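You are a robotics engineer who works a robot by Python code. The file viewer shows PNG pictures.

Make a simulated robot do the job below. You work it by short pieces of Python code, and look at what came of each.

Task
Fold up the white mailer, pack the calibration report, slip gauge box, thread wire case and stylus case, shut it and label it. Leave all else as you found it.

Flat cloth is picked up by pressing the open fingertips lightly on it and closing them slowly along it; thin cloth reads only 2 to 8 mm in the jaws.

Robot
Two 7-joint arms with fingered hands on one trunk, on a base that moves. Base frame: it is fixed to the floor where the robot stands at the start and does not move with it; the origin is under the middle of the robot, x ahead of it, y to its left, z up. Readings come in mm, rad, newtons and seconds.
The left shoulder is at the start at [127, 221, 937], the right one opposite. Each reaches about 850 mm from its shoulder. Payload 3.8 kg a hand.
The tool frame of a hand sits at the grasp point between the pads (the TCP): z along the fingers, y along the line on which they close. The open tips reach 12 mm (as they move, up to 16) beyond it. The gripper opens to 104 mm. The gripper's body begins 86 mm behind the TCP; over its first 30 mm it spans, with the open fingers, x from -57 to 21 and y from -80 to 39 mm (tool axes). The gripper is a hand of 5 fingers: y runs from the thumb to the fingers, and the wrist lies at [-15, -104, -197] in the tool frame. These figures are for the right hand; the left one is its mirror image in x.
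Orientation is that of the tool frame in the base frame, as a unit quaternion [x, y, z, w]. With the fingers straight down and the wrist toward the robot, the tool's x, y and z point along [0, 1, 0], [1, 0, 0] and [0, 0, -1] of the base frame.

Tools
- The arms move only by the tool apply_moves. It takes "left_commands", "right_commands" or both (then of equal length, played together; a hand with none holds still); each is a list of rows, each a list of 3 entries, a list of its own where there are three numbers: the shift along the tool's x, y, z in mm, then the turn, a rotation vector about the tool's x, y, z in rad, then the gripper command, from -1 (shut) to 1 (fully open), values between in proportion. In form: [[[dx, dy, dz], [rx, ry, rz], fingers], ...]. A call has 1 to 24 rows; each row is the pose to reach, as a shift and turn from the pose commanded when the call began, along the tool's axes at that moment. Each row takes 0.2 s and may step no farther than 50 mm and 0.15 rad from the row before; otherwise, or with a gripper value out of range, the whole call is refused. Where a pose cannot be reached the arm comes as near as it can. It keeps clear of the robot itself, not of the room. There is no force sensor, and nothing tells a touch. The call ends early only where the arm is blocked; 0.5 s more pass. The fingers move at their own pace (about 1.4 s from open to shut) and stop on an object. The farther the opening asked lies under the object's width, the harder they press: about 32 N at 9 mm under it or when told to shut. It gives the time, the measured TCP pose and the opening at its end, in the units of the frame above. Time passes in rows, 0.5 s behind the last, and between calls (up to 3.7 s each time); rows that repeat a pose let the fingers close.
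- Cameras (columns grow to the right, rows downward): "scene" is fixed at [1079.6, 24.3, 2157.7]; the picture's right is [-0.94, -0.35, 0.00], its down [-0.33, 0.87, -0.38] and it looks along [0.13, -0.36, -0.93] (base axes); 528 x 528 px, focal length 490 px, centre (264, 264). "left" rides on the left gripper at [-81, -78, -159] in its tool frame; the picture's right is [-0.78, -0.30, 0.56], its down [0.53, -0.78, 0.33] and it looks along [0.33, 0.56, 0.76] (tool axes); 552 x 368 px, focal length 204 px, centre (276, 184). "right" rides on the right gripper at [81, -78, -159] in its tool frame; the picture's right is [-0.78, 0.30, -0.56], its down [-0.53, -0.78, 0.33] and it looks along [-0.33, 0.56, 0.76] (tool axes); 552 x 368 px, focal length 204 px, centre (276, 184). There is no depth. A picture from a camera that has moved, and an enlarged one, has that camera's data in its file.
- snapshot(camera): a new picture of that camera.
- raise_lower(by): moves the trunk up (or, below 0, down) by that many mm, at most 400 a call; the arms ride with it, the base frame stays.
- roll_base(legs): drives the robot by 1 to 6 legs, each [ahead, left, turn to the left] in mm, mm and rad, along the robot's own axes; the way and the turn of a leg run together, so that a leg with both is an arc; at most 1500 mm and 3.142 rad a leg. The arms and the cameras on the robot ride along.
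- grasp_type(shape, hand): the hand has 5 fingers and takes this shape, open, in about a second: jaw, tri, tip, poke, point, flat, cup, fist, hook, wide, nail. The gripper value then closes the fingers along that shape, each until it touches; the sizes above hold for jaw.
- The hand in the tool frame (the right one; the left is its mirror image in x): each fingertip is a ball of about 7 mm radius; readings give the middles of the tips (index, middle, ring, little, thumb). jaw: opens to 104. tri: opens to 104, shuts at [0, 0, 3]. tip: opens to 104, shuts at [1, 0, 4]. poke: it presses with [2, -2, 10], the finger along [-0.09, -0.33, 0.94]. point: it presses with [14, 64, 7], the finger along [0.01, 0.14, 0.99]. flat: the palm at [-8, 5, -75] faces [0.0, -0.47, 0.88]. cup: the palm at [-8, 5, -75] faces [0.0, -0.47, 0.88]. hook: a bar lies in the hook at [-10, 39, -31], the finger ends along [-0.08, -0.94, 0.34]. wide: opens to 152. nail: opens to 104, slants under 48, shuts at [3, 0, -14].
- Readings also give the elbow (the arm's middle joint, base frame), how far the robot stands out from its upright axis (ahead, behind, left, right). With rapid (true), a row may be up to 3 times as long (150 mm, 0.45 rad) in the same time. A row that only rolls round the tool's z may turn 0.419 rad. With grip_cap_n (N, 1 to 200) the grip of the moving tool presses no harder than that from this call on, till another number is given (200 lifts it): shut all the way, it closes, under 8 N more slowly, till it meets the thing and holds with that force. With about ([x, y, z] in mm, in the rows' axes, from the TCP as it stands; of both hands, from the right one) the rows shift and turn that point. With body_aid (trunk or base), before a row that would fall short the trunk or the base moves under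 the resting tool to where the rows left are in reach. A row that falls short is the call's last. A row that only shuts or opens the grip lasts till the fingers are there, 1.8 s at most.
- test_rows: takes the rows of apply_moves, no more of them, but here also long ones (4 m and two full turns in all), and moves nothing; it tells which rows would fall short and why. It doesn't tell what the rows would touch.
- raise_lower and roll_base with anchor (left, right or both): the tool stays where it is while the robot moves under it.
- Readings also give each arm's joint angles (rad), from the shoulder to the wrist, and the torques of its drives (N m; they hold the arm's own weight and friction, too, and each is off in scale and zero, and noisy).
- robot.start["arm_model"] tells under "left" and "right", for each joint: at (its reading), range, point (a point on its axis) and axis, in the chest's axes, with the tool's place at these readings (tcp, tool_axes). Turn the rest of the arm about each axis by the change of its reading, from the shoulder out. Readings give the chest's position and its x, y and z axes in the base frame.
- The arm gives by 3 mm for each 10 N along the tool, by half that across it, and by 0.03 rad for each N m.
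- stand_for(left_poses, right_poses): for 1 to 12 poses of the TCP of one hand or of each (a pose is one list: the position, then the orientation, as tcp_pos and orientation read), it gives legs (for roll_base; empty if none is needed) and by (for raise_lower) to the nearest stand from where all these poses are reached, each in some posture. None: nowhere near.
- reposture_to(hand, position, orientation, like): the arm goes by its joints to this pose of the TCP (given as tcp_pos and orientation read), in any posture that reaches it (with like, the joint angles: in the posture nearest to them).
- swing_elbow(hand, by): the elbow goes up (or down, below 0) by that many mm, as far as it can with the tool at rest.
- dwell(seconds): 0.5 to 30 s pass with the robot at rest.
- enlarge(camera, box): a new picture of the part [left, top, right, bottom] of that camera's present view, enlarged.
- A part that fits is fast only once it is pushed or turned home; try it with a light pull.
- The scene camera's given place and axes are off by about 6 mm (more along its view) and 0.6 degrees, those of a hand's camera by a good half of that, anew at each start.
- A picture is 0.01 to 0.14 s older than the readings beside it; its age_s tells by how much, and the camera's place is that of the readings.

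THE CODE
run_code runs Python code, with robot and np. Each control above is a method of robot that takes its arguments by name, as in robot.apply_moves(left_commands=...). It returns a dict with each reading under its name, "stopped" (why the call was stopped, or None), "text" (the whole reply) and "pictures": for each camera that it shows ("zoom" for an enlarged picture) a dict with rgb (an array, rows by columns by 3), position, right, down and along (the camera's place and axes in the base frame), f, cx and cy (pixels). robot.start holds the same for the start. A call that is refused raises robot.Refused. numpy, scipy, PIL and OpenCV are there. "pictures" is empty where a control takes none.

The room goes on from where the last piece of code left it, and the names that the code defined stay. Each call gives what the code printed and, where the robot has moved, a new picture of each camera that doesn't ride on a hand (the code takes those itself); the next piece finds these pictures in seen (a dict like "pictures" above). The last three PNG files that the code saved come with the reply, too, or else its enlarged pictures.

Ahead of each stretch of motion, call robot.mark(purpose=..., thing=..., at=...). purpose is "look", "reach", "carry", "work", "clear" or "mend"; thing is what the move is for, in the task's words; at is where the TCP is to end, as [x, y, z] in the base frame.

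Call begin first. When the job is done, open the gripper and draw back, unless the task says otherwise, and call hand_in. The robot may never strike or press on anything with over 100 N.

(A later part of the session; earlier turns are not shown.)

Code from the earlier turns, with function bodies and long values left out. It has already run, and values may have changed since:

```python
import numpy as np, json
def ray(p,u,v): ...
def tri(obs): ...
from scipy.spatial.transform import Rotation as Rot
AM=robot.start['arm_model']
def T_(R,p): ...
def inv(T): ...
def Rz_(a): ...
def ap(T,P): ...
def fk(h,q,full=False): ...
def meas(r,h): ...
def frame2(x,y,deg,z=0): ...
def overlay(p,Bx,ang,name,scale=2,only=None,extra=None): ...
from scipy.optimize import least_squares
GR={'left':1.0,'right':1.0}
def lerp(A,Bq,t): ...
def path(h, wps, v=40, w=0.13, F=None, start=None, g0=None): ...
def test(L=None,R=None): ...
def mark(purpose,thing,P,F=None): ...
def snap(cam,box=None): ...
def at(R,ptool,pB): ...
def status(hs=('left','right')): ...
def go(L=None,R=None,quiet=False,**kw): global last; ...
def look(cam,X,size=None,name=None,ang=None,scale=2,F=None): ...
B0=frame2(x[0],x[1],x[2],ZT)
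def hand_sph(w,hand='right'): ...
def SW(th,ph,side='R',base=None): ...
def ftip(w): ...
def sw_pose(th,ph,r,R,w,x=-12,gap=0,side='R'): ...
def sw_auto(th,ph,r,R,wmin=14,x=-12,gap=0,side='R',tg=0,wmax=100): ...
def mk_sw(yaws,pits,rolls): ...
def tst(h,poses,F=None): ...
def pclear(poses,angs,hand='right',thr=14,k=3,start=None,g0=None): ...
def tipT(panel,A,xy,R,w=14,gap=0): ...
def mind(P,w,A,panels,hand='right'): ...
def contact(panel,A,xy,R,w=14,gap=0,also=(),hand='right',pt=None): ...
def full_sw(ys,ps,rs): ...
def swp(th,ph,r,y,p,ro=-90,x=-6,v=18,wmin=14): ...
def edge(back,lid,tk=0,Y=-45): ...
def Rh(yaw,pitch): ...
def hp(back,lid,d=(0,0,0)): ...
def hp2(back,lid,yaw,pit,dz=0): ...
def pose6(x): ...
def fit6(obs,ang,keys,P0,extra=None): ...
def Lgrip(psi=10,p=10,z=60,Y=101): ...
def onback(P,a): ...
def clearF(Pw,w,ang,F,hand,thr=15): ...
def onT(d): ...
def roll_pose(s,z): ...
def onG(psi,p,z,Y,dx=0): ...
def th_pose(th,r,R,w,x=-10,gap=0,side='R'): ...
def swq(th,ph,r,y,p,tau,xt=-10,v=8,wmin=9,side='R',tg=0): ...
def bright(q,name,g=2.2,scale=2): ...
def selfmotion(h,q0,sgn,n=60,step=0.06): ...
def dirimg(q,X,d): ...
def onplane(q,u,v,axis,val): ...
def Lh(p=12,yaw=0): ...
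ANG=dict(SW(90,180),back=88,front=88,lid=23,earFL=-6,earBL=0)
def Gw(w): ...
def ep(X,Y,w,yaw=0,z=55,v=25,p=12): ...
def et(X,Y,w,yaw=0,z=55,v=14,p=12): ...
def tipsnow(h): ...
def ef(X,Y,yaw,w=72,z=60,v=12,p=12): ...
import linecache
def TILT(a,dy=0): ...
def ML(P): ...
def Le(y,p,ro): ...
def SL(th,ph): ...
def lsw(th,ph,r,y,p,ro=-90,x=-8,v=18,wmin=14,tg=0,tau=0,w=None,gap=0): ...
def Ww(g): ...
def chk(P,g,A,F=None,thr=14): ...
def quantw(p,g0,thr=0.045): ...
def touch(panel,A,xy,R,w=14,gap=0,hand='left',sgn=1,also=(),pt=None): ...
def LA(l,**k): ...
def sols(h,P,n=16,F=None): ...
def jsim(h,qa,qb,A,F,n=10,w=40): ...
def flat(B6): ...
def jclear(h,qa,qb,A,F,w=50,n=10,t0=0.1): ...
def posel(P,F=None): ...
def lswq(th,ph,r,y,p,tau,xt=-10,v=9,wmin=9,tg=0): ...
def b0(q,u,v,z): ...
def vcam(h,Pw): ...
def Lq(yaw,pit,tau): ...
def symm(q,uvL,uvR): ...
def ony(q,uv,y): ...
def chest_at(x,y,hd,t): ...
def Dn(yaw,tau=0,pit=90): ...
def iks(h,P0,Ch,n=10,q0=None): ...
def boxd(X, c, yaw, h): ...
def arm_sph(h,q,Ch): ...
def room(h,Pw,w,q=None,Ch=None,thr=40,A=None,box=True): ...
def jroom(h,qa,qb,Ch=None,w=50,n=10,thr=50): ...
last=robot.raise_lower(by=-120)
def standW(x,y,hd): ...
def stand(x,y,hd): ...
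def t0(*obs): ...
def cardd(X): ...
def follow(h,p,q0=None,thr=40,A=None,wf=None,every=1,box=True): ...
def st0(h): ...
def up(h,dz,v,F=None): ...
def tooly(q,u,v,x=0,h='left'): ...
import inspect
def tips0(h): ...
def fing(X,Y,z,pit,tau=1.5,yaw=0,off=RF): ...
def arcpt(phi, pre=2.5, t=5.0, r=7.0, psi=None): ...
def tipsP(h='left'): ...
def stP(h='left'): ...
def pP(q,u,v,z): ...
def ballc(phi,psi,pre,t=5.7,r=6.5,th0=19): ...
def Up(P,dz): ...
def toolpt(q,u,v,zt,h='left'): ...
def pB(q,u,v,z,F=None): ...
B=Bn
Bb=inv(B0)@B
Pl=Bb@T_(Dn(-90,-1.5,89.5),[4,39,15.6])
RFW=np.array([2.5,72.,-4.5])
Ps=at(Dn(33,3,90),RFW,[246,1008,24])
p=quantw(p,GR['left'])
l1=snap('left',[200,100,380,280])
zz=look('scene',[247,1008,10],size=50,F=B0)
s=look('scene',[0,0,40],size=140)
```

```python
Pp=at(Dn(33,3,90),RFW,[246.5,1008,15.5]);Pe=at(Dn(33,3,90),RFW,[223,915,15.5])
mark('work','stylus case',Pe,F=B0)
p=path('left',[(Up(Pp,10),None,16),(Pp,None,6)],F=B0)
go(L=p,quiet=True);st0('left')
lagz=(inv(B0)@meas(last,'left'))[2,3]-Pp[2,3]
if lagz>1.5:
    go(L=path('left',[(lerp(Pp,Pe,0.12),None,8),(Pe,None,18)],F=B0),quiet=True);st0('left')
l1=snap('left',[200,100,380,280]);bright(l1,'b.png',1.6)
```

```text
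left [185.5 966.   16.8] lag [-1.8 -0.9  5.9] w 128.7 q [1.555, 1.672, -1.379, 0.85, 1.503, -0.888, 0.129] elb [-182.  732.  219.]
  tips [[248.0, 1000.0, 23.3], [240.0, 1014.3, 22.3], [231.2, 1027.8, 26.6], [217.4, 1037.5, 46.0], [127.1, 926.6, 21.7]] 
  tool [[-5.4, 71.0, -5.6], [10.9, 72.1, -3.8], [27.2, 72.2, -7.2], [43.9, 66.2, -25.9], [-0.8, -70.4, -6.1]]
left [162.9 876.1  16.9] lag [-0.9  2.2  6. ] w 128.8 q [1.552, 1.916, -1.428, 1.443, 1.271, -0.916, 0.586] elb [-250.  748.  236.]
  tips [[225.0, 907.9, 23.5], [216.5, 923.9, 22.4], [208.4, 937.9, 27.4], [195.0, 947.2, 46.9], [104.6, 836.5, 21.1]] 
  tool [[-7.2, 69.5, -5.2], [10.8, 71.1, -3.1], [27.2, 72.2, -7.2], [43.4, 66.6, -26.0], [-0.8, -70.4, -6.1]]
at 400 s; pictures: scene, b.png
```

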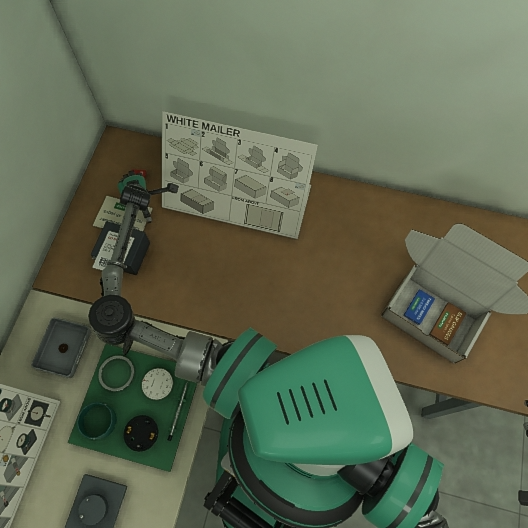

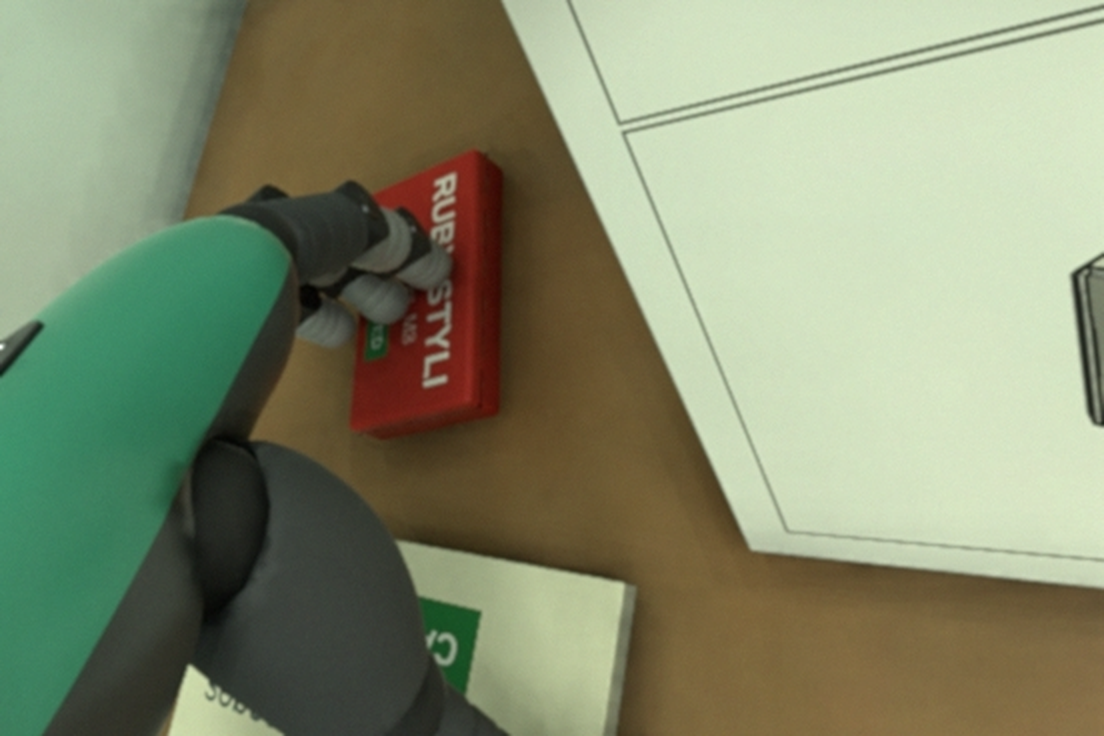

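```python
c=np.array([b0(l1,u,v,15.5)[:2] for u,v in[(478,404),(478,149),(350,428)]]);print(c.round(1).tolist())
cc=(c[1]+c[2])/2;yw=np.degrees(np.arctan2(*(c[1]-c[0])[::-1]));print(cc,yw,np.linalg.norm(c[1]-c[0]),np.linalg.norm(c[2]-c[0]))
Pk=at(Dn(yw,0,89.5),[2,0,0],[cc[0]+1.2,cc[1]+0.5,12.5])
p=path('left',[(Up(Pe,18),None,14),(Up(Pk,24),Gw(98),30),(Up(Pk,14),None,12)],F=B0)
p=quantw(p,GR['left']);print([round(Ww(g)) for _,g in p]);follow('left',p[-1:]+[(B0@Pk,Gw(98))]);test(L=p+[(B0@Pk,Gw(98))])
```

```text
[[189.2, 885.9], [265.5, 902.8], [182.2, 931.0]]
[223.88 916.91] 12.487969606220341 78.20966293709836 45.66207558130709
[128, 121, 110, 100, 100]
[226. 915.  26.] [1.68, 1.55, -1.4, 0.7, 1.76, -0.97, -0.36]  elbz 216 []
[226. 915.  12.] [1.64, 1.55, -1.43, 0.7, 1.81, -0.93, -0.37]  elbz 214 []
6 rows: every row is in reach
left fingertips at the last pose, as now bent (base frame): [[1731.0, -655.0, 869.0], [1747.0, -650.0, 867.0], [1763.0, -646.0, 871.0], [1777.0, -636.0, 890.0], [1691.0, -519.0, 869.0]]
at 400 s; pictures: scene
```

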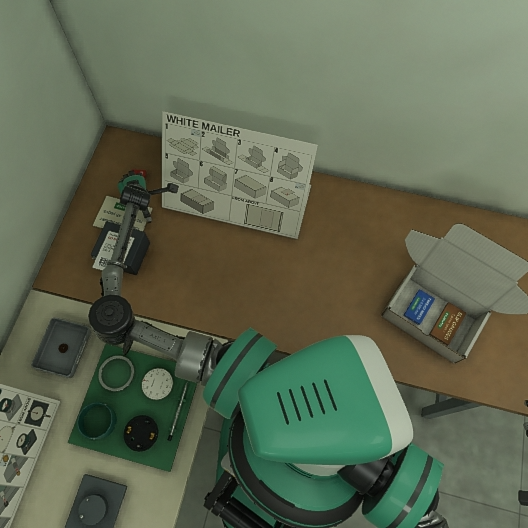

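```python
p=path('left',[(Up(Pe,18),None,14),(Up(Pk,24),Gw(98),30),(Pk,None,12)],F=B0)
p=quantw(p,GR['left'])
mark('reach','stylus case',Pk,F=B0)
go(L=p+[(B0@Pk,Gw(64))]*2,quiet=True,grip_cap_n=14);st0('left')
l1=snap('left',[200,110,420,330]);bright(l1,'b.png',1.6)
```

```text
left [224.5 916.5  13.1] lag [-1.   1.   0.6] w 85.4 q [1.597, 1.571, -1.377, 0.726, 1.803, -0.93, -0.358] elb [-158.  723.  216.]
  tips [[269.2, 920.6, 9.6], [265.5, 936.7, 10.1], [259.9, 952.8, 14.8], [257.8, 966.2, 25.1], [180.2, 906.1, 7.6]] 
  tool [[-5.7, 44.5, 4.0], [10.8, 44.4, 3.5], [27.8, 42.5, -1.2], [41.3, 43.4, -11.4], [-0.6, -45.5, 5.0]]
at 404 s; pictures: scene, b.png
```

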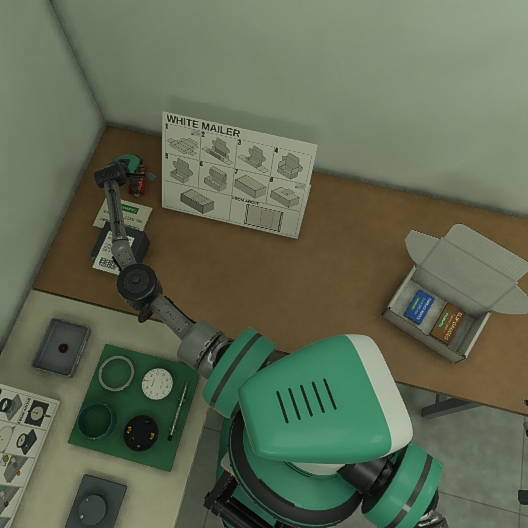

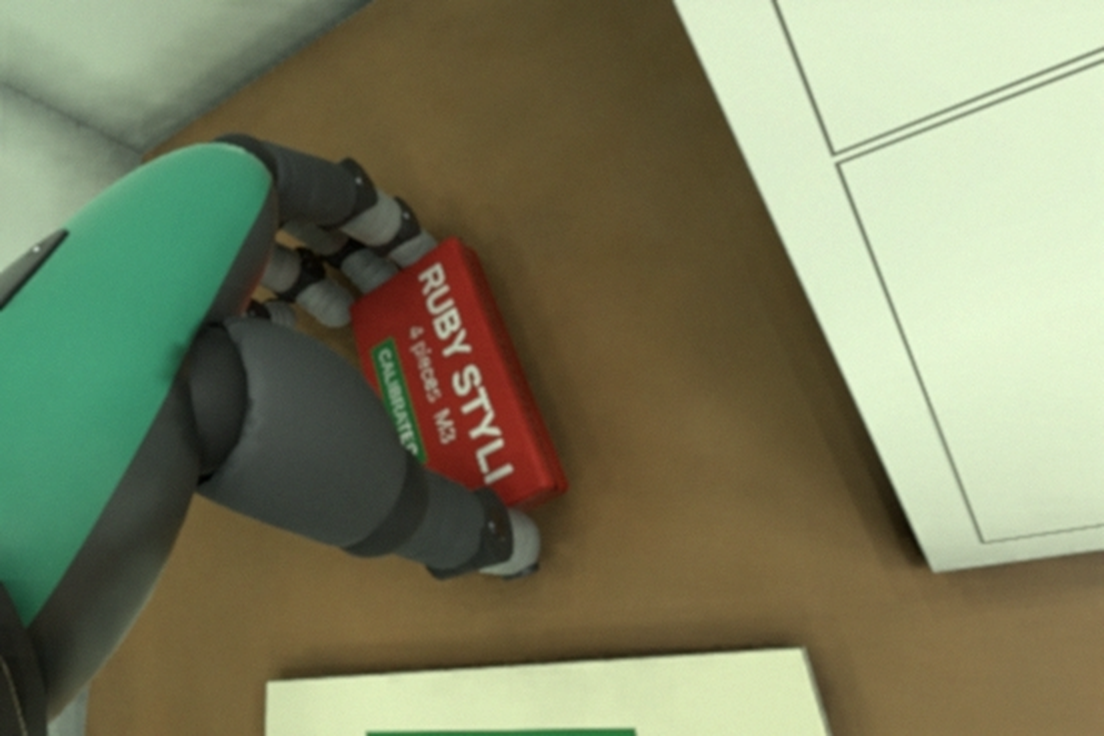

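```python
Pl=Bb@T_(Dn(-90,0,89.5),[2,-2,33.5])
mark('carry','stylus case',Pl,F=B0)
go(L=path('left',[(Up(Pk,24),None,12)],F=B0),quiet=True);st0('left')
tt=np.array(last['left_fingertips'])
if tt[0,1]-tt[4,1]>86:
    p=path('left',[(T_(Dn(10,0,89.5),[185,890,95]),None,35),(T_(Dn(2,0,89.5),[92,775,128]),None),(T_(Dn(-50,0,89.5),[55,470,130]),None),(T_(Dn(-100,0,89.5),[42,150,134]),None),(Up(Pl,94),None)],F=B0,v=46,w=0.14)
    follow('left',p,every=3,thr=30)
    go(L=p,quiet=True);status(['left'])
    l1=snap('left',[200,110,420,330]);bright(l1,'b.png',1.6)
    follow('left',[(B0@Pl,Gw(90))])
```

```text
left [224.4 915.   38.5] lag [-1.1 -0.5  2. ] w 81.5 q [1.644, 1.567, -1.316, 0.726, 1.71, -1.0, -0.339] elb [-158.  722.  216.]
  tips [[267.3, 918.6, 34.9], [264.8, 935.0, 35.3], [259.6, 951.1, 39.1], [252.9, 964.8, 49.3], [179.0, 905.0, 33.8]] 
  tool [[-5.8, 42.6, 4.1], [10.8, 43.7, 3.7], [27.6, 42.2, -0.1], [42.4, 38.7, -10.3], [0.1, -46.6, 4.1]]
[207. 904.  63.] [1.67, 1.68, -1.29, 0.92, 1.66, -1.05, -0.26]  elbz 222 []
[135. 828. 113.] [1.71, 2.02, -1.25, 1.51, 1.65, -1.15, -0.07]  elbz 233 []
[ 84. 709. 128.] [1.77, 2.19, -1.22, 1.94, 1.74, -1.2, -0.05]  elbz 229 []
[ 68. 574. 129.] [1.81, 2.1, -1.21, 2.17, 1.86, -1.22, -0.12]  elbz 224 []
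[ 54. 438. 130.] [1.81, 1.82, -1.18, 2.28, 1.91, -1.21, -0.12]  elbz 225 []
[ 48. 302. 132.] [1.79, 1.34, -1.18, 2.18, 1.86, -1.23, -0.12]  elbz 223 []
[ 43. 166. 134.] [1.81, 0.83, -1.23, 1.88, 1.86, -1.27, -0.29]  elbz 222 []
[ 29.  31. 129.] [1.84, 0.36, -1.29, 1.48, 1.83, -1.26, -0.42]  elbz 230 []
[ 24. -14. 128.] [1.85, 0.2, -1.3, 1.29, 1.84, -1.27, -0.5]  elbz 234 []
left tcpB [ -0.17   2.1  124.8 ] lag [-2.17  4.1  -2.7 ] rot [2.4  4.93 5.17] w 80.0 q [1.87, 0.21, -1.32, 1.3, 1.86, -1.26, -0.49] elb [-155.19  369.43  233.6 ]
   tipsB [[-5.8, -40.6, 121.0], [10.8, -41.6, 121.3], [27.2, -35.3, 124.9], [42.5, -36.3, 135.1], [-1.2, 48.2, 121.1]] 
   tipsT [[-5.8, 42.6, 4.1], [10.8, 43.7, 3.7], [-0.8, -46.1, 3.4]] tau [15.96, 0.12, 8.79, -1.06, 0.34, 0.44, 0.03]
[ 24. -14.  34.] [1.73, 0.23, -1.4, 1.35, 1.78, -1.12, -0.54]  elbz 191 ['base:th0 18', 'back:lit2 18', 'lid:lit2 18', 'wingL:wristj 40', 'inR:idx1 39']
at 410 s; pictures: scene, b.png
```

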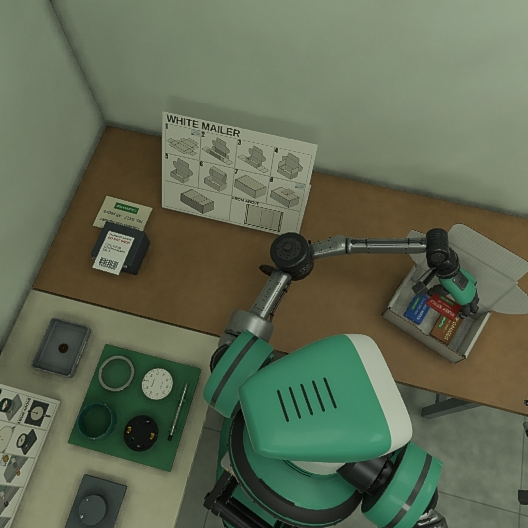

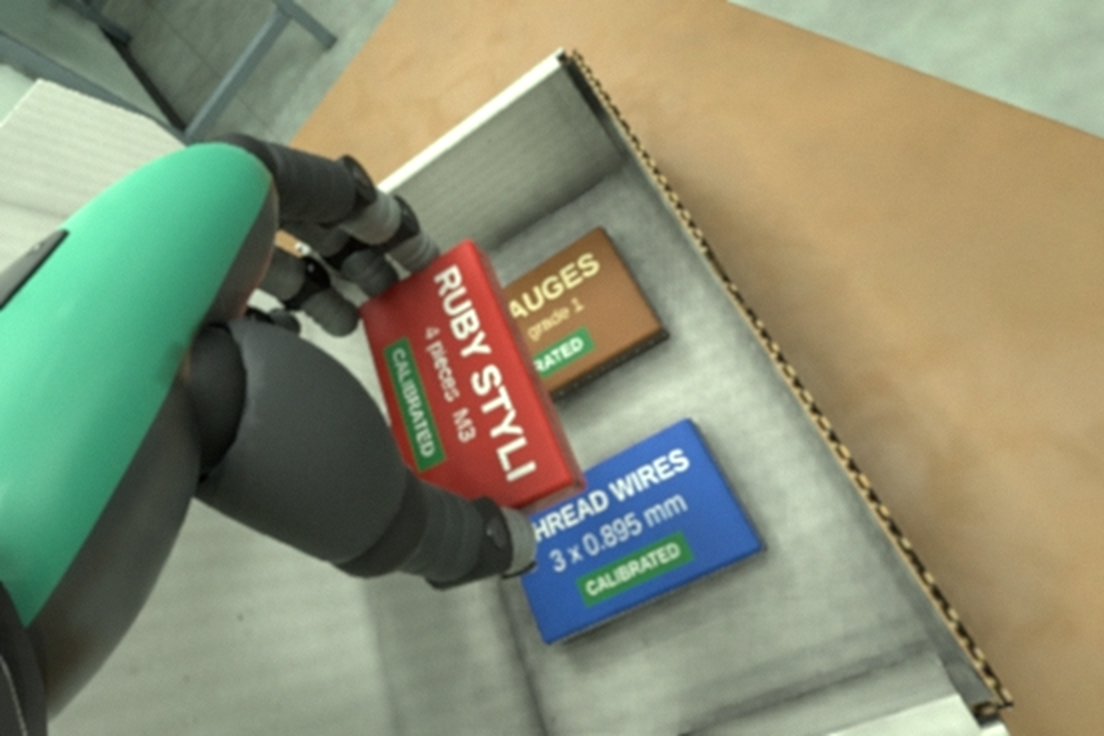

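```python
for a_,b_ in [((429,611),(692,420)),((309,541),(762,545)),((427,350),(548,642)),((646,768),(601,228)),((508,685),(664,331))]:
    X,r=tri([(s,a_[0]/2,a_[1]/2),(l1,b_[0]/2,b_[1]/2)]);print(ap(inv(B),X).round(1),r)
# pose of stylus top in tool frame
Ti=inv(meas(last,'left'))
cor=[(469,241),(562,484),(359,308)];mod=np.array([[-23,40,0],[-23,-40,0],[23,40,0.]])
def res(x):
    T=pose6(x);R=[]
    for (u,v),m in zip(cor,mod):
        o,d=ray(l1,u/2,v/2);o=ap(Ti,o);d=Ti[:3,:3]@d;R.append(np.cross(ap(T,m)-o,d))
    return np.r_[np.concatenate(R),(x[2]+3)*0.2,x[3]*0.2]
r=least_squares(res,[0,0,-3,0,0,0]); print(r.x.round(1),r.cost)
```

```text
[-38.7  16.2  18.5] [1.2, 1.2]
[-38.8  63.1  15.5] [0.0, 0.0]
[  0.8  71.1 118.5] [0.8, 0.8]
[-44.1 -75.5  15.6] [1.1, 1.1]
[-45.2 -20.7  14.3] [1.5, 1.5]
[1.8 0.4 2.6 4.2 2.2 1.4] 1.4765027337446732
at 410 s; pictures: none, as the robot has not moved
```

```python
Pl=Bb@T_(Dn(-90,0,89.5),[5,-3,33.0])
mark('carry','stylus case',Pl,F=B0)
go(L=path('left',[(Up(Pl,70),None,30),(Up(Pl,14),None,30),(Pl,None,7)],F=B0),quiet=True);status(['left'])
l1=snap('left',[200,110,420,330]);bright(l1,'b.png',1.8)
```

```text
left tcpB [ 5.87 -2.96 35.1 ] lag [0.87 0.04 2.1 ] rot [-5.66  1.07  6.76] w 79.2 q [1.72, 0.23, -1.39, 1.34, 1.77, -1.13, -0.55] elb [-157.94  375.33  190.1 ]
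   tipsB [[0.4, -45.7, 31.6], [17.0, -46.6, 32.0], [33.9, -40.5, 35.5], [47.7, -42.7, 46.6], [4.7, 44.1, 30.1]] 
   tipsT [[-5.8, 42.6, 4.1], [10.8, 43.7, 3.7], [-0.9, -47.1, 4.3]] tau [12.13, -1.42, 4.99, -0.81, -0.04, -0.31, -0.1]
at 411 s; pictures: scene, b.png
```

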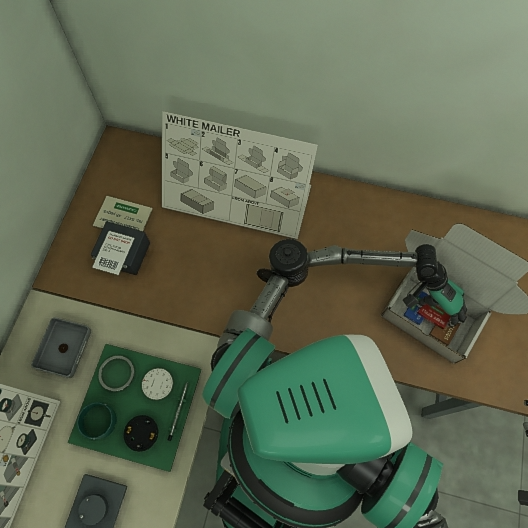

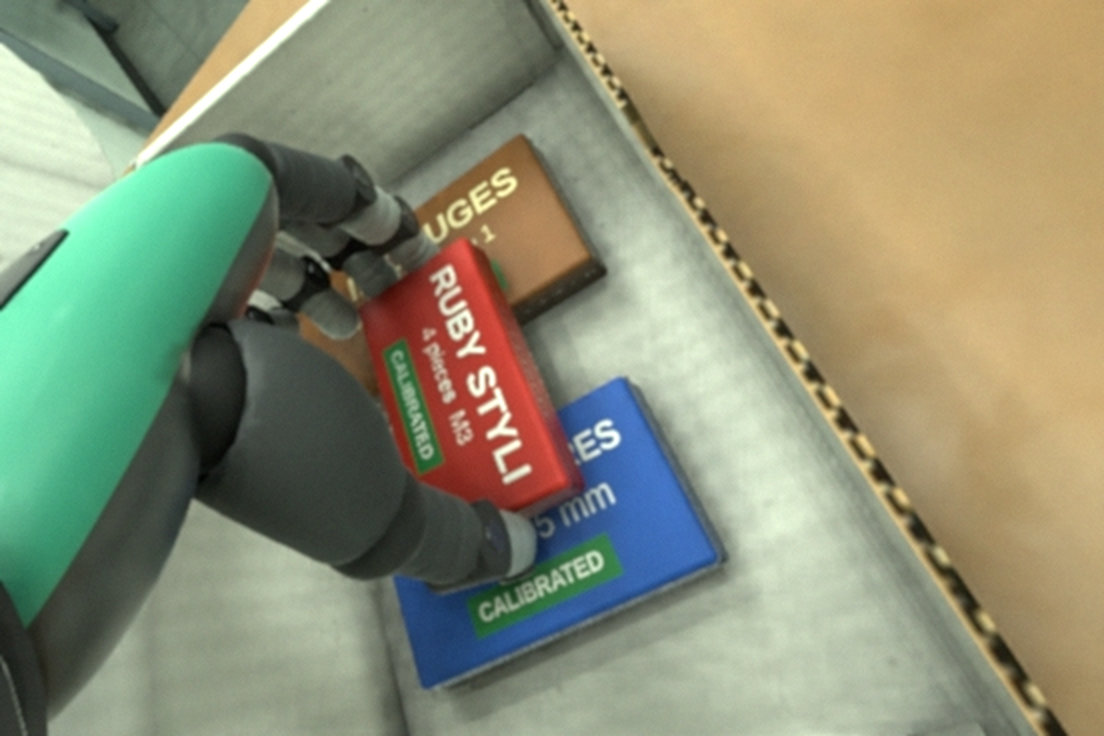

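```python
mark('clear','stylus case',Up(Pl,95),F=B0)
go(L=[(B0@Up(Pl,2.5),Gw(80)),(B0@Up(Pl,3.5),Gw(93)),(B0@Up(Pl,4),Gw(93)),(B0@Up(Pl,16),Gw(93))],quiet=True);status(['left'])
l1=snap('left',[200,110,420,330]);bright(l1,'b.png',1.8)
```

```text
left tcpB [ 5.03 -3.69 46.8 ] lag [ 0.03 -0.69 -2.2 ] rot [2.41 4.93 6.75] w 93.7 q [1.74, 0.22, -1.37, 1.33, 1.78, -1.16, -0.53] elb [-160.82  373.67  196.7 ]
   tipsB [[-0.5, -57.6, 43.5], [17.3, -57.8, 42.2], [33.6, -57.7, 46.7], [48.6, -56.0, 63.2], [4.9, 50.1, 42.9]] 
   tipsT [[-5.9, 53.8, 3.7], [11.9, 54.2, 4.9], [0.3, -53.8, 3.6]] tau [16.58, -1.15, 8.74, -0.92, 0.41, 0.3, 0.0]
at 412 s; pictures: scene, b.png
```

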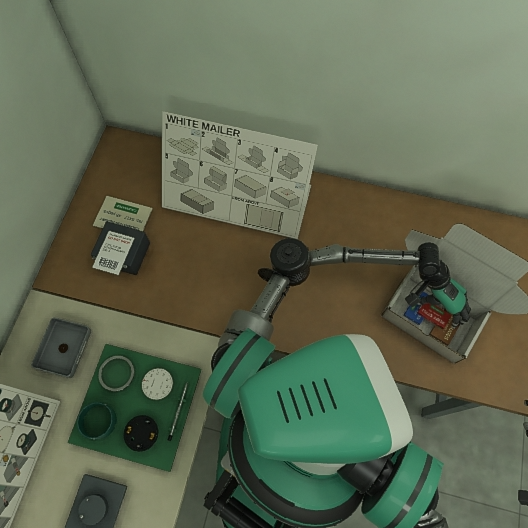

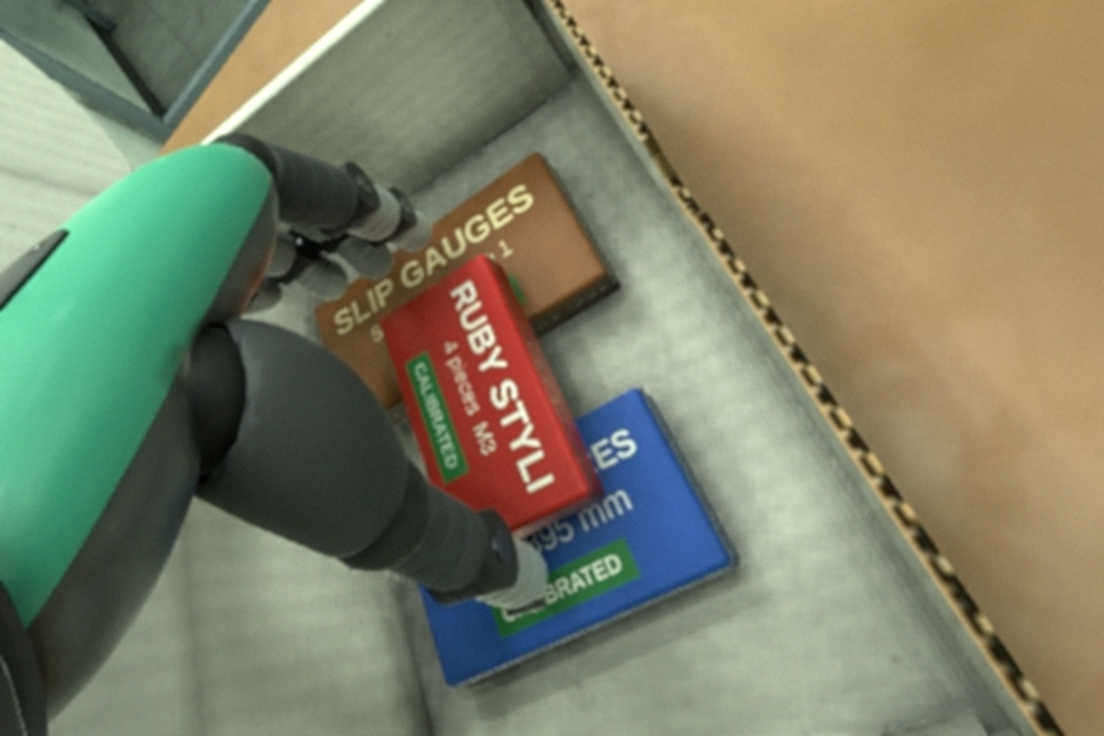

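```python
def iknc(h,Pw,q0,Ch):
    Tc=inv(Ch)@Pw;q=np.array(q0,float);rg=np.array(AM[h]['range'])
    for k in range(120):
        T,Pt,A=fk(h,q,True);e=np.r_[(Tc[:3,3]-T[:3,3])/300,Rot.from_matrix(Tc[:3,:3]@T[:3,:3].T).as_rotvec()]
        if np.linalg.norm(e)<2e-4:break
        J=np.vstack([np.cross(A,T[:3,3]-Pt).T/300,A.T]);dq=J.T@np.linalg.solve(J@J.T+1e-3*np.eye(6),e)
        q=np.clip(q+dq*min(1,0.15/np.abs(dq).max()),rg[:,0],rg[:,1])
    return q,np.linalg.norm(e)
def boxd(X,lo,hi):
    d=np.maximum(np.maximum(np.array(lo)-X,X-np.array(hi)),0);return np.linalg.norm(d,axis=-1)
def simc(h,poses,Ch,base,q0,w=30,show=3,thr=40):
    q=np.array(q0,float);rg=np.array(AM[h]['range']);worst=0;mm=9;dqm=0;tr=999
    for i,P in enumerate(poses):
        q1,e=iknc(h,B0@P,q,Ch);dq=np.abs(q1-q).max() if i else 0;q=q1;worst=max(worst,e);dqm=max(dqm,dq)
        m=min((q-rg[:,0]).min(),(rg[:,1]-q).min());mm=min(mm,m)
        S,N=hand_sph(w,h);X=np.c_[ap(B0@P,S[:,:3]),S[:,3]];A_=arm_sph(h,q,Ch)[[0,1,2,4,6]];X=np.r_[X,A_]
        Xr=ap(inv(B0@frame2(*base,0)),X[:,:3]);t_=(boxd(Xr,[-200,-140,-600],[185,140,400])-X[:,3]).min();tr=min(tr,t_)
        if show and (i%show==0 or i==len(poses)-1):
            Pt=ap(inv(B0)@Ch,fk(h,q,True)[1])
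            print(P[:3,3].round(0),q.round(2).tolist(),'ERR' if e>2e-3 else '','elb',Pt[3].round(0),'wr',Pt[5].round(0),'trunk',round(t_),room(h,B0@P,w,q,Ch,thr))
    return q,dict(err=round(worst,3),margin=round(mm,2),dq=round(dqm,2),trunk=round(tr))
def seq(Ps,v=40,w=0.12):
    return [Ps[0]]+[inv(B0)@P for P,g in path('left',[(P,None) for P in Ps[1:]],v=v,w=w,F=B0,start=B0@Ps[0])]
def plan_rep(Yc,ya,pit,rel=-20):
    e=Rz_(ya)[:,0];C=np.array([-172+13,Yc,0])
    Pmid=T_(Dn(70-25),[50,570,14]);Pend=T_(Dn(ya+rel),C+[0,0,14])
    Pp=T_(Dn(ya,0,pit),C-e*56+[0,0,2]);Ppre=Pp.copy();Ppre[:3,3]+=-e*35+[0,0,-5]
    Pup=T_(Dn(ya+rel/2,0,70),C-e*70+[0,0,45])
    return Pmid,Pend,Pup,Ppre,Pp,Up(Pp,110)
q0=np.array([1.83,2.05,-1.3,2.1,1.5,-1.0,0.8])
for base,t in [((-560,150,-20),100),((-560,150,-20),200),((-600,120,-20),100),((-600,120,-20),200),((-540,180,-20),250)]:
    Ch=chest_at(*base,t)
    for Yc,ya in [(260,-30),(220,-50),(300,-30),(280,-10)]:
        Ps=plan_rep(Yc,ya,40)
        q,r=simc('left',seq(list(Ps)),Ch,base,q0,show=0);print(base,t,Yc,ya,r,q.round(2).tolist())
```

```text
(-560, 150, -20) 100 260 -30 {'err': np.float64(0.872), 'margin': np.float64(0.0), 'dq': np.float64(0.84), 'trunk': 36} [1.74, 2.57, -2.03, 2.51, 2.86, -0.33, -1.94]
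(-560, 150, -20) 100 220 -50 {'err': np.float64(0.54), 'margin': np.float64(0.0), 'dq': np.float64(0.63), 'trunk': 65} [1.82, 2.57, -1.86, 2.51, 2.86, -0.54, -1.69]
(-560, 150, -20) 100 300 -30 {'err': np.float64(0.979), 'margin': np.float64(0.0), 'dq': np.float64(0.71), 'trunk': 74} [1.76, 2.57, -1.97, 2.51, 2.86, -0.47, -1.89]
(-560, 150, -20) 100 280 -10 {'err': np.float64(1.004), 'margin': np.float64(0.0), 'dq': np.float64(1.48), 'trunk': -24} [-0.23, 2.57, -1.67, 2.51, 1.45, 2.01, -0.36]
(-560, 150, -20) 200 260 -30 {'err': np.float64(0.59), 'margin': np.float64(0.0), 'dq': np.float64(0.8), 'trunk': 36} [0.98, 2.28, -2.21, 2.51, 1.31, 0.92, -0.57]
(-560, 150, -20) 200 220 -50 {'err': np.float64(0.369), 'margin': np.float64(0.0), 'dq': np.float64(0.59), 'trunk': 65} [1.82, 2.57, -2.45, 2.51, 2.86, -0.41, -2.15]
(-560, 150, -20) 200 300 -30 {'err': np.float64(0.403), 'margin': np.float64(0.0), 'dq': np.float64(0.53), 'trunk': 74} [0.96, 2.36, -2.18, 2.51, 1.19, 0.94, -0.37]
(-560, 150, -20) 200 280 -10 {'err': np.float64(1.097), 'margin': np.float64(0.0), 'dq': np.float64(0.69), 'trunk': -24} [1.04, 1.99, -2.46, 2.51, -1.54, -1.38, 2.08]
(-600, 120, -20) 100 260 -30 {'err': np.float64(0.712), 'margin': np.float64(0.0), 'dq': np.float64(0.8), 'trunk': 78} [1.84, 2.57, -1.9, 2.51, 2.86, -0.26, -1.7]
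(-600, 120, -20) 100 220 -50 {'err': np.float64(0.273), 'margin': np.float64(0.0), 'dq': np.float64(0.52), 'trunk': 114} [1.9, 2.57, -1.82, 2.51, 2.86, -0.55, -1.59]
(-600, 120, -20) 100 300 -30 {'err': np.float64(0.862), 'margin': np.float64(0.0), 'dq': np.float64(0.53), 'trunk': 116} [1.85, 2.57, -1.86, 2.51, 2.86, -0.42, -1.68]
(-600, 120, -20) 100 280 -10 {'err': np.float64(0.883), 'margin': np.float64(0.0), 'dq': np.float64(1.53), 'trunk': 14} [0.23, 2.57, -1.57, 2.51, 1.74, 1.61, -0.25]
(-600, 120, -20) 200 260 -30 {'err': np.float64(0.296), 'margin': np.float64(0.0), 'dq': np.float64(0.65), 'trunk': 78} [1.18, 2.3, -2.17, 2.51, 1.34, 0.75, -0.44]
(-600, 120, -20) 200 220 -50 {'err': np.float64(0.25), 'margin': np.float64(0.0), 'dq': np.float64(0.36), 'trunk': 114} [1.92, 2.52, -2.37, 2.48, 2.86, -0.44, -2.0]
(-600, 120, -20) 200 300 -30 {'err': np.float64(0.128), 'margin': np.float64(0.0), 'dq': np.float64(0.35), 'trunk': 116} [1.04, 2.33, -2.06, 2.51, 1.25, 0.85, -0.25]
(-600, 120, -20) 200 280 -10 {'err': np.float64(0.713), 'margin': np.float64(0.0), 'dq': np.float64(0.54), 'trunk': 14} [1.1, 2.17, -2.3, 2.51, -1.42, -1.17, 2.21]
(-540, 180, -20) 250 260 -30 {'err': np.float64(0.243), 'margin': np.float64(0.0), 'dq': np.float64(0.43), 'trunk': 1} [1.18, 1.72, -2.53, 2.51, -1.56, -1.19, 2.21]
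(-540, 180, -20) 250 220 -50 {'err': np.float64(0.276), 'margin': np.float64(0.0), 'dq': np.float64(1.19), 'trunk': 30} [1.32, 1.87, -2.41, 2.49, 1.24, 0.72, -0.51]
(-540, 180, -20) 250 300 -30 {'err': np.float64(0.454), 'margin': np.float64(0.0), 'dq': np.float64(1.08), 'trunk': 39} [1.07, 1.92, -2.44, 2.51, 1.42, 1.1, -0.74]
(-540, 180, -20) 250 280 -10 {'err': np.float64(0.398), 'margin': np.float64(0.0), 'dq': np.float64(0.31), 'trunk': -24} [0.88, 1.25, -2.31, 2.51, -1.27, -1.89, 1.92]
at 412 s; pictures: none, as the robot has not moved
```

```python
def plan_rep(Yc,ya,pit,rel=-20,mid=(20,520),ym=35):
    e=Rz_(ya)[:,0];C=np.array([-172+13,Yc,0])
    Pmid=T_(Dn(ym),[*mid,14]);Pend=T_(Dn(ya+rel),C+[0,0,14])
    Pp=T_(Dn(ya,0,pit),C-e*56+[0,0,2]);Ppre=Pp.copy();Ppre[:3,3]+=-e*35+[0,0,-5]
    Pup=T_(Dn(ya+rel/2,0,70),C-e*70+[0,0,45])
    return Pmid,Pend,Pup,Ppre,Pp,Up(Pp,110)
for base,t in [((-700,100,-20),100),((-700,100,-20),200),((-660,20,-10),100),((-660,20,-10),200),((-760,80,-20),100),((-600,-20,-10),100)]:
    Ch=chest_at(*base,t)
    for Yc,ya in [(260,-30),(250,-50),(320,-30),(340,-15)]:
        Ps=plan_rep(Yc,ya,40)
        q,r=simc('left',seq(list(Ps)),Ch,base,q0,show=0);print(base,t,Yc,ya,{k:float(v) for k,v in r.items()},q.round(2).tolist())
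```

```text
(-700, 100, -20) 100 260 -30 {'err': 0.279, 'margin': 0.0, 'dq': 0.83, 'trunk': 134.0} [1.91, 2.57, -1.82, 2.51, 2.86, -0.1, -1.52]
(-700, 100, -20) 100 250 -50 {'err': 0.0, 'margin': 0.03, 'dq': 0.17, 'trunk': 196.0} [2.14, 2.42, -1.87, 2.36, 2.68, -0.57, -1.33]
(-700, 100, -20) 100 320 -30 {'err': 0.288, 'margin': 0.0, 'dq': 0.57, 'trunk': 188.0} [1.94, 2.57, -1.79, 2.51, 2.86, -0.31, -1.5]
(-700, 100, -20) 100 340 -15 {'err': 0.547, 'margin': 0.0, 'dq': 0.79, 'trunk': 145.0} [1.89, 2.57, -1.81, 2.51, 2.75, 0.05, -1.4]
(-700, 100, -20) 200 260 -30 {'err': 0.018, 'margin': 0.0, 'dq': 0.51, 'trunk': 134.0} [1.62, 2.16, -2.18, 2.42, 1.53, 0.44, -0.42]
(-700, 100, -20) 200 250 -50 {'err': 0.143, 'margin': 0.0, 'dq': 0.3, 'trunk': 182.0} [2.42, 2.47, -2.41, 2.14, 2.35, -0.64, -1.42]
(-700, 100, -20) 200 320 -30 {'err': 0.117, 'margin': 0.0, 'dq': 0.47, 'trunk': 182.0} [2.08, 2.54, -2.3, 2.31, 2.86, -0.26, -1.89]
(-700, 100, -20) 200 340 -15 {'err': 0.27, 'margin': 0.0, 'dq': 0.62, 'trunk': 145.0} [1.98, 2.57, -2.37, 2.47, 1.78, 0.19, -0.85]
(-660, 20, -10) 100 260 -30 {'err': 0.066, 'margin': 0.0, 'dq': 0.41, 'trunk': 163.0} [1.95, 2.52, -1.81, 2.51, 2.86, -0.31, -1.5]
(-660, 20, -10) 100 250 -50 {'err': 0.0, 'margin': 0.0, 'dq': 0.17, 'trunk': 233.0} [2.08, 2.28, -1.84, 2.23, 2.86, -0.74, -1.48]
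(-660, 20, -10) 100 320 -30 {'err': 0.047, 'margin': 0.0, 'dq': 0.3, 'trunk': 189.0} [1.99, 2.54, -1.78, 2.37, 2.86, -0.5, -1.48]
(-660, 20, -10) 100 340 -15 {'err': 0.364, 'margin': 0.0, 'dq': 0.63, 'trunk': 178.0} [1.93, 2.57, -1.79, 2.51, 2.86, -0.19, -1.5]
(-660, 20, -10) 200 260 -30 {'err': 0.227, 'margin': 0.0, 'dq': 0.35, 'trunk': 163.0} [2.19, 2.46, -2.4, 2.32, 2.6, -0.3, -1.66]
(-660, 20, -10) 200 250 -50 {'err': 0.239, 'margin': 0.0, 'dq': 0.36, 'trunk': 182.0} [2.63, 2.49, -2.45, 2.01, 2.26, -0.92, -1.35]
(-660, 20, -10) 200 320 -30 {'err': 0.016, 'margin': 0.0, 'dq': 0.22, 'trunk': 182.0} [2.17, 2.46, -2.29, 2.17, 2.7, -0.48, -1.69]
(-660, 20, -10) 200 340 -15 {'err': 0.203, 'margin': 0.0, 'dq': 0.8, 'trunk': 178.0} [2.1, 2.57, -2.33, 2.34, 2.86, -0.16, -1.91]
(-760, 80, -20) 100 260 -30 {'err': 0.005, 'margin': 0.0, 'dq': 0.51, 'trunk': 184.0} [1.96, 2.35, -1.81, 2.46, 2.64, -0.05, -1.24]
(-760, 80, -20) 100 250 -50 {'err': 0.0, 'margin': 0.0, 'dq': 0.19, 'trunk': 248.0} [2.12, 2.19, -1.87, 2.14, 2.83, -0.56, -1.44]
(-760, 80, -20) 100 320 -30 {'err': 0.003, 'margin': 0.0, 'dq': 0.45, 'trunk': 189.0} [2.0, 2.43, -1.79, 2.32, 2.82, -0.27, -1.42]
(-760, 80, -20) 100 340 -15 {'err': 0.069, 'margin': 0.0, 'dq': 0.46, 'trunk': 187.0} [2.14, 2.55, -1.89, 2.51, 0.91, -0.18, 0.4]
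(-600, -20, -10) 100 260 -30 {'err': 0.36, 'margin': 0.0, 'dq': 0.53, 'trunk': 189.0} [1.94, 2.57, -1.78, 2.51, 2.86, -0.63, -1.55]
(-600, -20, -10) 100 250 -50 {'err': 0.0, 'margin': 0.0, 'dq': 0.13, 'trunk': 190.0} [2.15, 2.52, -1.81, 2.23, 2.78, -0.98, -1.41]
(-600, -20, -10) 100 320 -30 {'err': 0.289, 'margin': 0.0, 'dq': 0.39, 'trunk': 190.0} [1.99, 2.57, -1.75, 2.34, 2.86, -0.77, -1.52]
(-600, -20, -10) 100 340 -15 {'err': 0.67, 'margin': 0.0, 'dq': 0.47, 'trunk': 189.0} [1.93, 2.57, -1.78, 2.51, 2.86, -0.56, -1.58]
at 412 s; pictures: none, as the robot has not moved
```

```python
def plan_rep(Yc,ya,pit,rel=-20,mid=(40,480),ym=0,off=8):
    e=Rz_(ya)[:,0];n=Rz_(ya)[:,1];C=np.array([-172+11,Yc,0])
    Pmid=T_(Dn(ym),[*mid,14]);Pend=T_(Dn(ya+rel),C+[0,0,14])
    Pp=T_(Dn(ya,0,pit),C-e*58-n*off+[0,0,2]);Ppre=Pp.copy();Ppre[:3,3]+=-e*35+[0,0,-5]
    Pup=T_(Dn(ya+rel/2,0,70),C-e*70+[0,0,45])
    return [Pmid,Pend,Pup,Ppre,Pp,Up(Pp,150),Bb@T_(Dn(-90,0,45),[8,60,200]),Bb@T_(Dn(-90,0,45),[8,25,118]),Bb@T_(Dn(-90,0,75),[8,42,66])]
q0=np.array([1.83,2.05,-1.3,2.1,1.8,-1.0,0.1])
for base,t in [((-600,60,-20),100),((-640,100,-20),100),((-600,0,-15),100),((-560,40,-20),100),((-620,40,-20),130)]:
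    Ch=chest_at(*base,t)
    for Yc,ya in [(230,-55),(230,-62),(180,-62),(280,-62)]:
        Ps=plan_rep(Yc,ya,40)
        q,r=simc('left',seq(list(Ps)),Ch,base,q0,show=0);print(base,t,Yc,ya,{k:float(v) for k,v in r.items()},q.round(2).tolist())
```

```text
(-600, 60, -20) 100 230 -55 {'err': 0.325, 'margin': 0.0, 'dq': 1.01, 'trunk': 172.0} [1.77, 0.79, -1.36, 1.11, 2.33, -1.42, -1.3]
(-600, 60, -20) 100 230 -62 {'err': 0.15, 'margin': 0.0, 'dq': 0.85, 'trunk': 186.0} [1.77, 0.79, -1.36, 1.11, 2.32, -1.42, -1.3]
(-600, 60, -20) 100 180 -62 {'err': 0.096, 'margin': 0.0, 'dq': 1.12, 'trunk': 149.0} [1.77, 0.79, -1.35, 1.11, 2.32, -1.42, -1.29]
(-600, 60, -20) 100 280 -62 {'err': 0.156, 'margin': 0.0, 'dq': 0.58, 'trunk': 190.0} [1.79, 0.79, -1.38, 1.11, 2.34, -1.41, -1.3]
(-640, 100, -20) 100 230 -55 {'err': 0.061, 'margin': 0.0, 'dq': 0.96, 'trunk': 173.0} [1.84, 0.51, -1.45, 0.68, 2.37, -1.5, -1.42]
(-640, 100, -20) 100 230 -62 {'err': 0.132, 'margin': 0.0, 'dq': 0.89, 'trunk': 184.0} [1.84, 0.51, -1.44, 0.68, 2.36, -1.5, -1.42]
(-640, 100, -20) 100 180 -62 {'err': 0.047, 'margin': 0.0, 'dq': 1.08, 'trunk': 159.0} [1.84, 0.51, -1.43, 0.68, 2.36, -1.5, -1.42]
(-640, 100, -20) 100 280 -62 {'err': 0.149, 'margin': 0.0, 'dq': 0.54, 'trunk': 184.0} [1.85, 0.51, -1.46, 0.68, 2.38, -1.5, -1.42]
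(-600, 0, -15) 100 230 -55 {'err': 0.164, 'margin': 0.0, 'dq': 0.54, 'trunk': 190.0} [1.79, 0.74, -1.37, 1.02, 2.34, -1.51, -1.38]
(-600, 0, -15) 100 230 -62 {'err': 0.151, 'margin': 0.0, 'dq': 0.99, 'trunk': 195.0} [1.79, 0.74, -1.38, 1.02, 2.35, -1.51, -1.38]
(-600, 0, -15) 100 180 -62 {'err': 0.176, 'margin': 0.0, 'dq': 0.68, 'trunk': 183.0} [1.77, 0.74, -1.35, 1.02, 2.32, -1.52, -1.37]
(-600, 0, -15) 100 280 -62 {'err': 0.086, 'margin': 0.0, 'dq': 1.46, 'trunk': 208.0} [1.77, 0.74, -1.34, 1.02, 2.32, -1.52, -1.37]
(-560, 40, -20) 100 230 -55 {'err': 0.562, 'margin': 0.0, 'dq': 0.56, 'trunk': 169.0} [1.75, 0.97, -1.36, 1.38, 2.34, -1.35, -1.23]
(-560, 40, -20) 100 230 -62 {'err': 0.35, 'margin': 0.0, 'dq': 0.61, 'trunk': 183.0} [1.75, 0.97, -1.36, 1.38, 2.34, -1.35, -1.23]
(-560, 40, -20) 100 180 -62 {'err': 0.327, 'margin': 0.0, 'dq': 0.66, 'trunk': 139.0} [1.74, 0.96, -1.34, 1.38, 2.33, -1.35, -1.22]
(-560, 40, -20) 100 280 -62 {'err': 0.294, 'margin': 0.0, 'dq': 0.94, 'trunk': 190.0} [1.76, 0.97, -1.37, 1.38, 2.34, -1.34, -1.23]
(-620, 40, -20) 130 230 -55 {'err': 0.194, 'margin': 0.0, 'dq': 0.59, 'trunk': 188.0} [1.7, 0.7, -1.38, 0.87, 2.33, -1.48, -1.45]
(-620, 40, -20) 130 230 -62 {'err': 0.174, 'margin': 0.0, 'dq': 1.01, 'trunk': 188.0} [1.7, 0.7, -1.4, 0.87, 2.34, -1.48, -1.45]
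(-620, 40, -20) 130 180 -62 {'err': 0.205, 'margin': 0.0, 'dq': 0.76, 'trunk': 177.0} [1.69, 0.7, -1.36, 0.87, 2.31, -1.49, -1.44]
(-620, 40, -20) 130 280 -62 {'err': 0.096, 'margin': 0.0, 'dq': 1.54, 'trunk': 191.0} [1.67, 0.7, -1.33, 0.87, 2.29, -1.49, -1.44]
at 412 s; pictures: none, as the robot has not moved
```

```python
base=(-660,60,-20);Ch=chest_at(*base,100);print(ap(inv(B0)@Ch,fk('left',q0,True)[1][1]))
Ps=plan_rep(220,-58,40,mid=(30,440),ym=-15)
simc('left',seq(list(Ps)),Ch,base,q0,show=2)
```

```text
[-500.39  237.3   204.16]
Traceback (most recent call last):
  File "code270", line 3, in <module>
    simc('left',seq(list(Ps)),Ch,base,q0,show=2)
    ~~~~^^^^^^^^^^^^^^^^^^^^^^^^^^^^^^^^^^^^^^^^
  File "code267", line 20, in simc
    print(P[:3,3].round(0),q.round(2).tolist(),'ERR' if e>2e-3 else '','elb',Pt[3].round(0),'wr',Pt[5].round(0),'trunk',round(t_),room(h,B0@P,w,q,Ch,thr))
                                                                                                                                  ~~~~^^^^^^^^^^^^^^^^^^^
  File "code208", line 18, in room
    d=f(X0)-X[:,3];i=d.argmin()
      ~^^^^
  File "code215", line 5, in <lambda>
    OBS['card']=cardd;OBS['printer']=lambda X:boxd(X,(-11,875),-1.5,(56,62,38))
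                                              ~~~~^^^^^^^^^^^^^^^^^^^^^^^^^^^^^
TypeError: boxd() takes 3 positional arguments but 4 were given
at 412 s; pictures: none, as the robot has not moved
```

```python
boxd2=boxd
src=[(int(k[4:]),l) for k in linecache.cache if k.startswith('code') and k[4:].isdigit() for l in [''.join(linecache.cache[k][2])] if 'def boxd(' in l];print([n for n,_ in src])
t_=sorted(src)[0][1] if len(src)<=3 else None
import ast
for n,l in sorted(src):
    for nd in ast.parse(l).body:
        if isinstance(nd,ast.FunctionDef) and nd.name=='boxd' and len(nd.args.args)==4: s_=ast.unparse(nd);print(n,s_)
exec(s_)
exec(inspect.getsource(simc).replace('boxd(','boxd2('))
simc('left',seq(list(Ps)),Ch,base,q0,show=2)
```

```text
[208, 267, 271]
208 def boxd(X, c, yaw, h):
    p = (X - np.array([c[0], c[1], h[2]])) @ Rz_(yaw)
    return np.linalg.norm(np.maximum(np.abs(p) - np.array(h), 0), axis=1)
[ 30. 440.  14.] [1.7, 1.65, -1.42, 1.49, 1.64, -0.94, -0.1]  elb [-395.  511.  208.] wr [-67. 481. 211.] trunk 303 []
[-11. 392.  14.] [1.7, 1.74, -1.43, 1.68, 1.75, -0.94, -0.27]  elb [-419.  519.  211.] wr [-96. 456. 211.] trunk 302 []
[-53. 345.  14.] [1.72, 1.8, -1.44, 1.84, 1.85, -0.96, -0.43]  elb [-435.  523.  212.] wr [-120.  426.  211.] trunk 300 []
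[-94. 297.  14.] [1.73, 1.82, -1.45, 1.98, 1.93, -1.0, -0.57]  elb [-442.  525.  213.] wr [-140.  392.  211.] trunk 276 []
[-135.  250.   14.] [1.74, 1.81, -1.46, 2.1, 1.99, -1.04, -0.68]  elb [-439.  524.  212.] wr [-158.  353.  211.] trunk 236 []
[-170.  234.   21.] [1.76, 1.9, -1.48, 2.2, 2.1, -1.01, -0.82]  elb [-465.  529.  212.] wr [-186.  353.  209.] trunk 216 []
[-192.  270.   40.] [1.84, 2.18, -1.59, 2.24, 2.34, -0.96, -1.06]  elb [-546.  527.  204.] wr [-234.  422.  199.] trunk 236 []
[-204.  284.   30.] [1.97, 2.36, -1.81, 2.24, 2.51, -0.91, -1.33]  elb [-596.  513.  174.] wr [-272.  460.  150.] trunk 236 []
[-212.  291.    9.] [2.12, 2.51, -2.05, 2.2, 2.63, -0.93, -1.58]  elb [-629.  490.  131.] wr [-304.  481.   84.] trunk 203 ['tab2:wristj -7']
[-199.  266.    2.] [2.21, 2.52, -2.2, 2.2, 2.72, -0.85, -1.72]  elb [-625.  485.  109.] wr [-302.  459.   49.] trunk 200 ['tab2:elbow -8']
[-199.  265.   80.] [2.12, 2.51, -1.94, 2.31, 2.77, -0.83, -1.51]  elb [-629.  491.  133.] wr [-302.  458.  127.] trunk 204 ['tab2:elbow 13']
[-193.  260.  153.] [2.08, 2.44, -1.68, 2.33, 2.82, -0.82, -1.31]  elb [-615.  503.  153.] wr [-293.  455.  200.] trunk 219 ['tab2:elbow 31']
[-135.  208.  164.] [2.12, 2.02, -1.73, 2.11, 2.85, -0.84, -1.32]  elb [-497.  529.  172.] wr [-190.  418.  216.] trunk 252 []
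[-76. 156. 176.] [2.69, 1.63, -2.31, 1.78, 2.86, -0.97, -1.37] ERR elb [-383.  506.  194.] wr [-85. 372. 232.] trunk 299 []
[-18. 103. 187.] [1.58, 1.16, -1.06, 1.31, 2.77, -1.26, -1.31]  elb [-281.  431.  180.] wr [ 20. 315. 248.] trunk 269 []
[ 41.  51. 198.] [1.91, 0.43, -1.13, 0.14, 2.58, -1.86, -1.49] ERR elb [-209.  235.  236.] wr [119. 249. 263.] trunk 181 []
[ 42.  18. 140.] [1.81, 0.37, -1.06, 0.14, 2.51, -1.83, -1.57] ERR elb [-207.  219.  209.] wr [122. 213. 207.] trunk 176 ['lid:lit0 34', 'wingL:palm 33']
[ 41.  14. 101.] [1.81, 0.34, -1.09, 0.12, 2.36, -1.81, -1.62] ERR elb [-208.  208.  208.] wr [121. 196. 202.] trunk 172 ['back:lit0 39', 'lid:lit0 24', 'wingL:palm 29', 'sideL:th1 34', 'inL:th1 28']
[44. 21. 78.] [1.81, 0.41, -1.19, 0.32, 2.25, -1.72, -1.56]  elb [-207.  227.  205.] wr [118. 175. 222.] trunk 180 ['back:lit0 19', 'lid:lit0 17', 'wingL:palm 28', 'sideL:th1 24', 'inL:th1 18']
[45. 25. 66.] [1.81, 0.45, -1.25, 0.44, 2.19, -1.67, -1.52]  elb [-207.  238.  204.] wr [113. 162. 230.] trunk 184 ['back:lit0 14', 'lid:lit0 14', 'wingL:palm 27', 'sideL:th1 21', 'inL:th1 13']
at 412 s; pictures: none, as the robot has not moved
```

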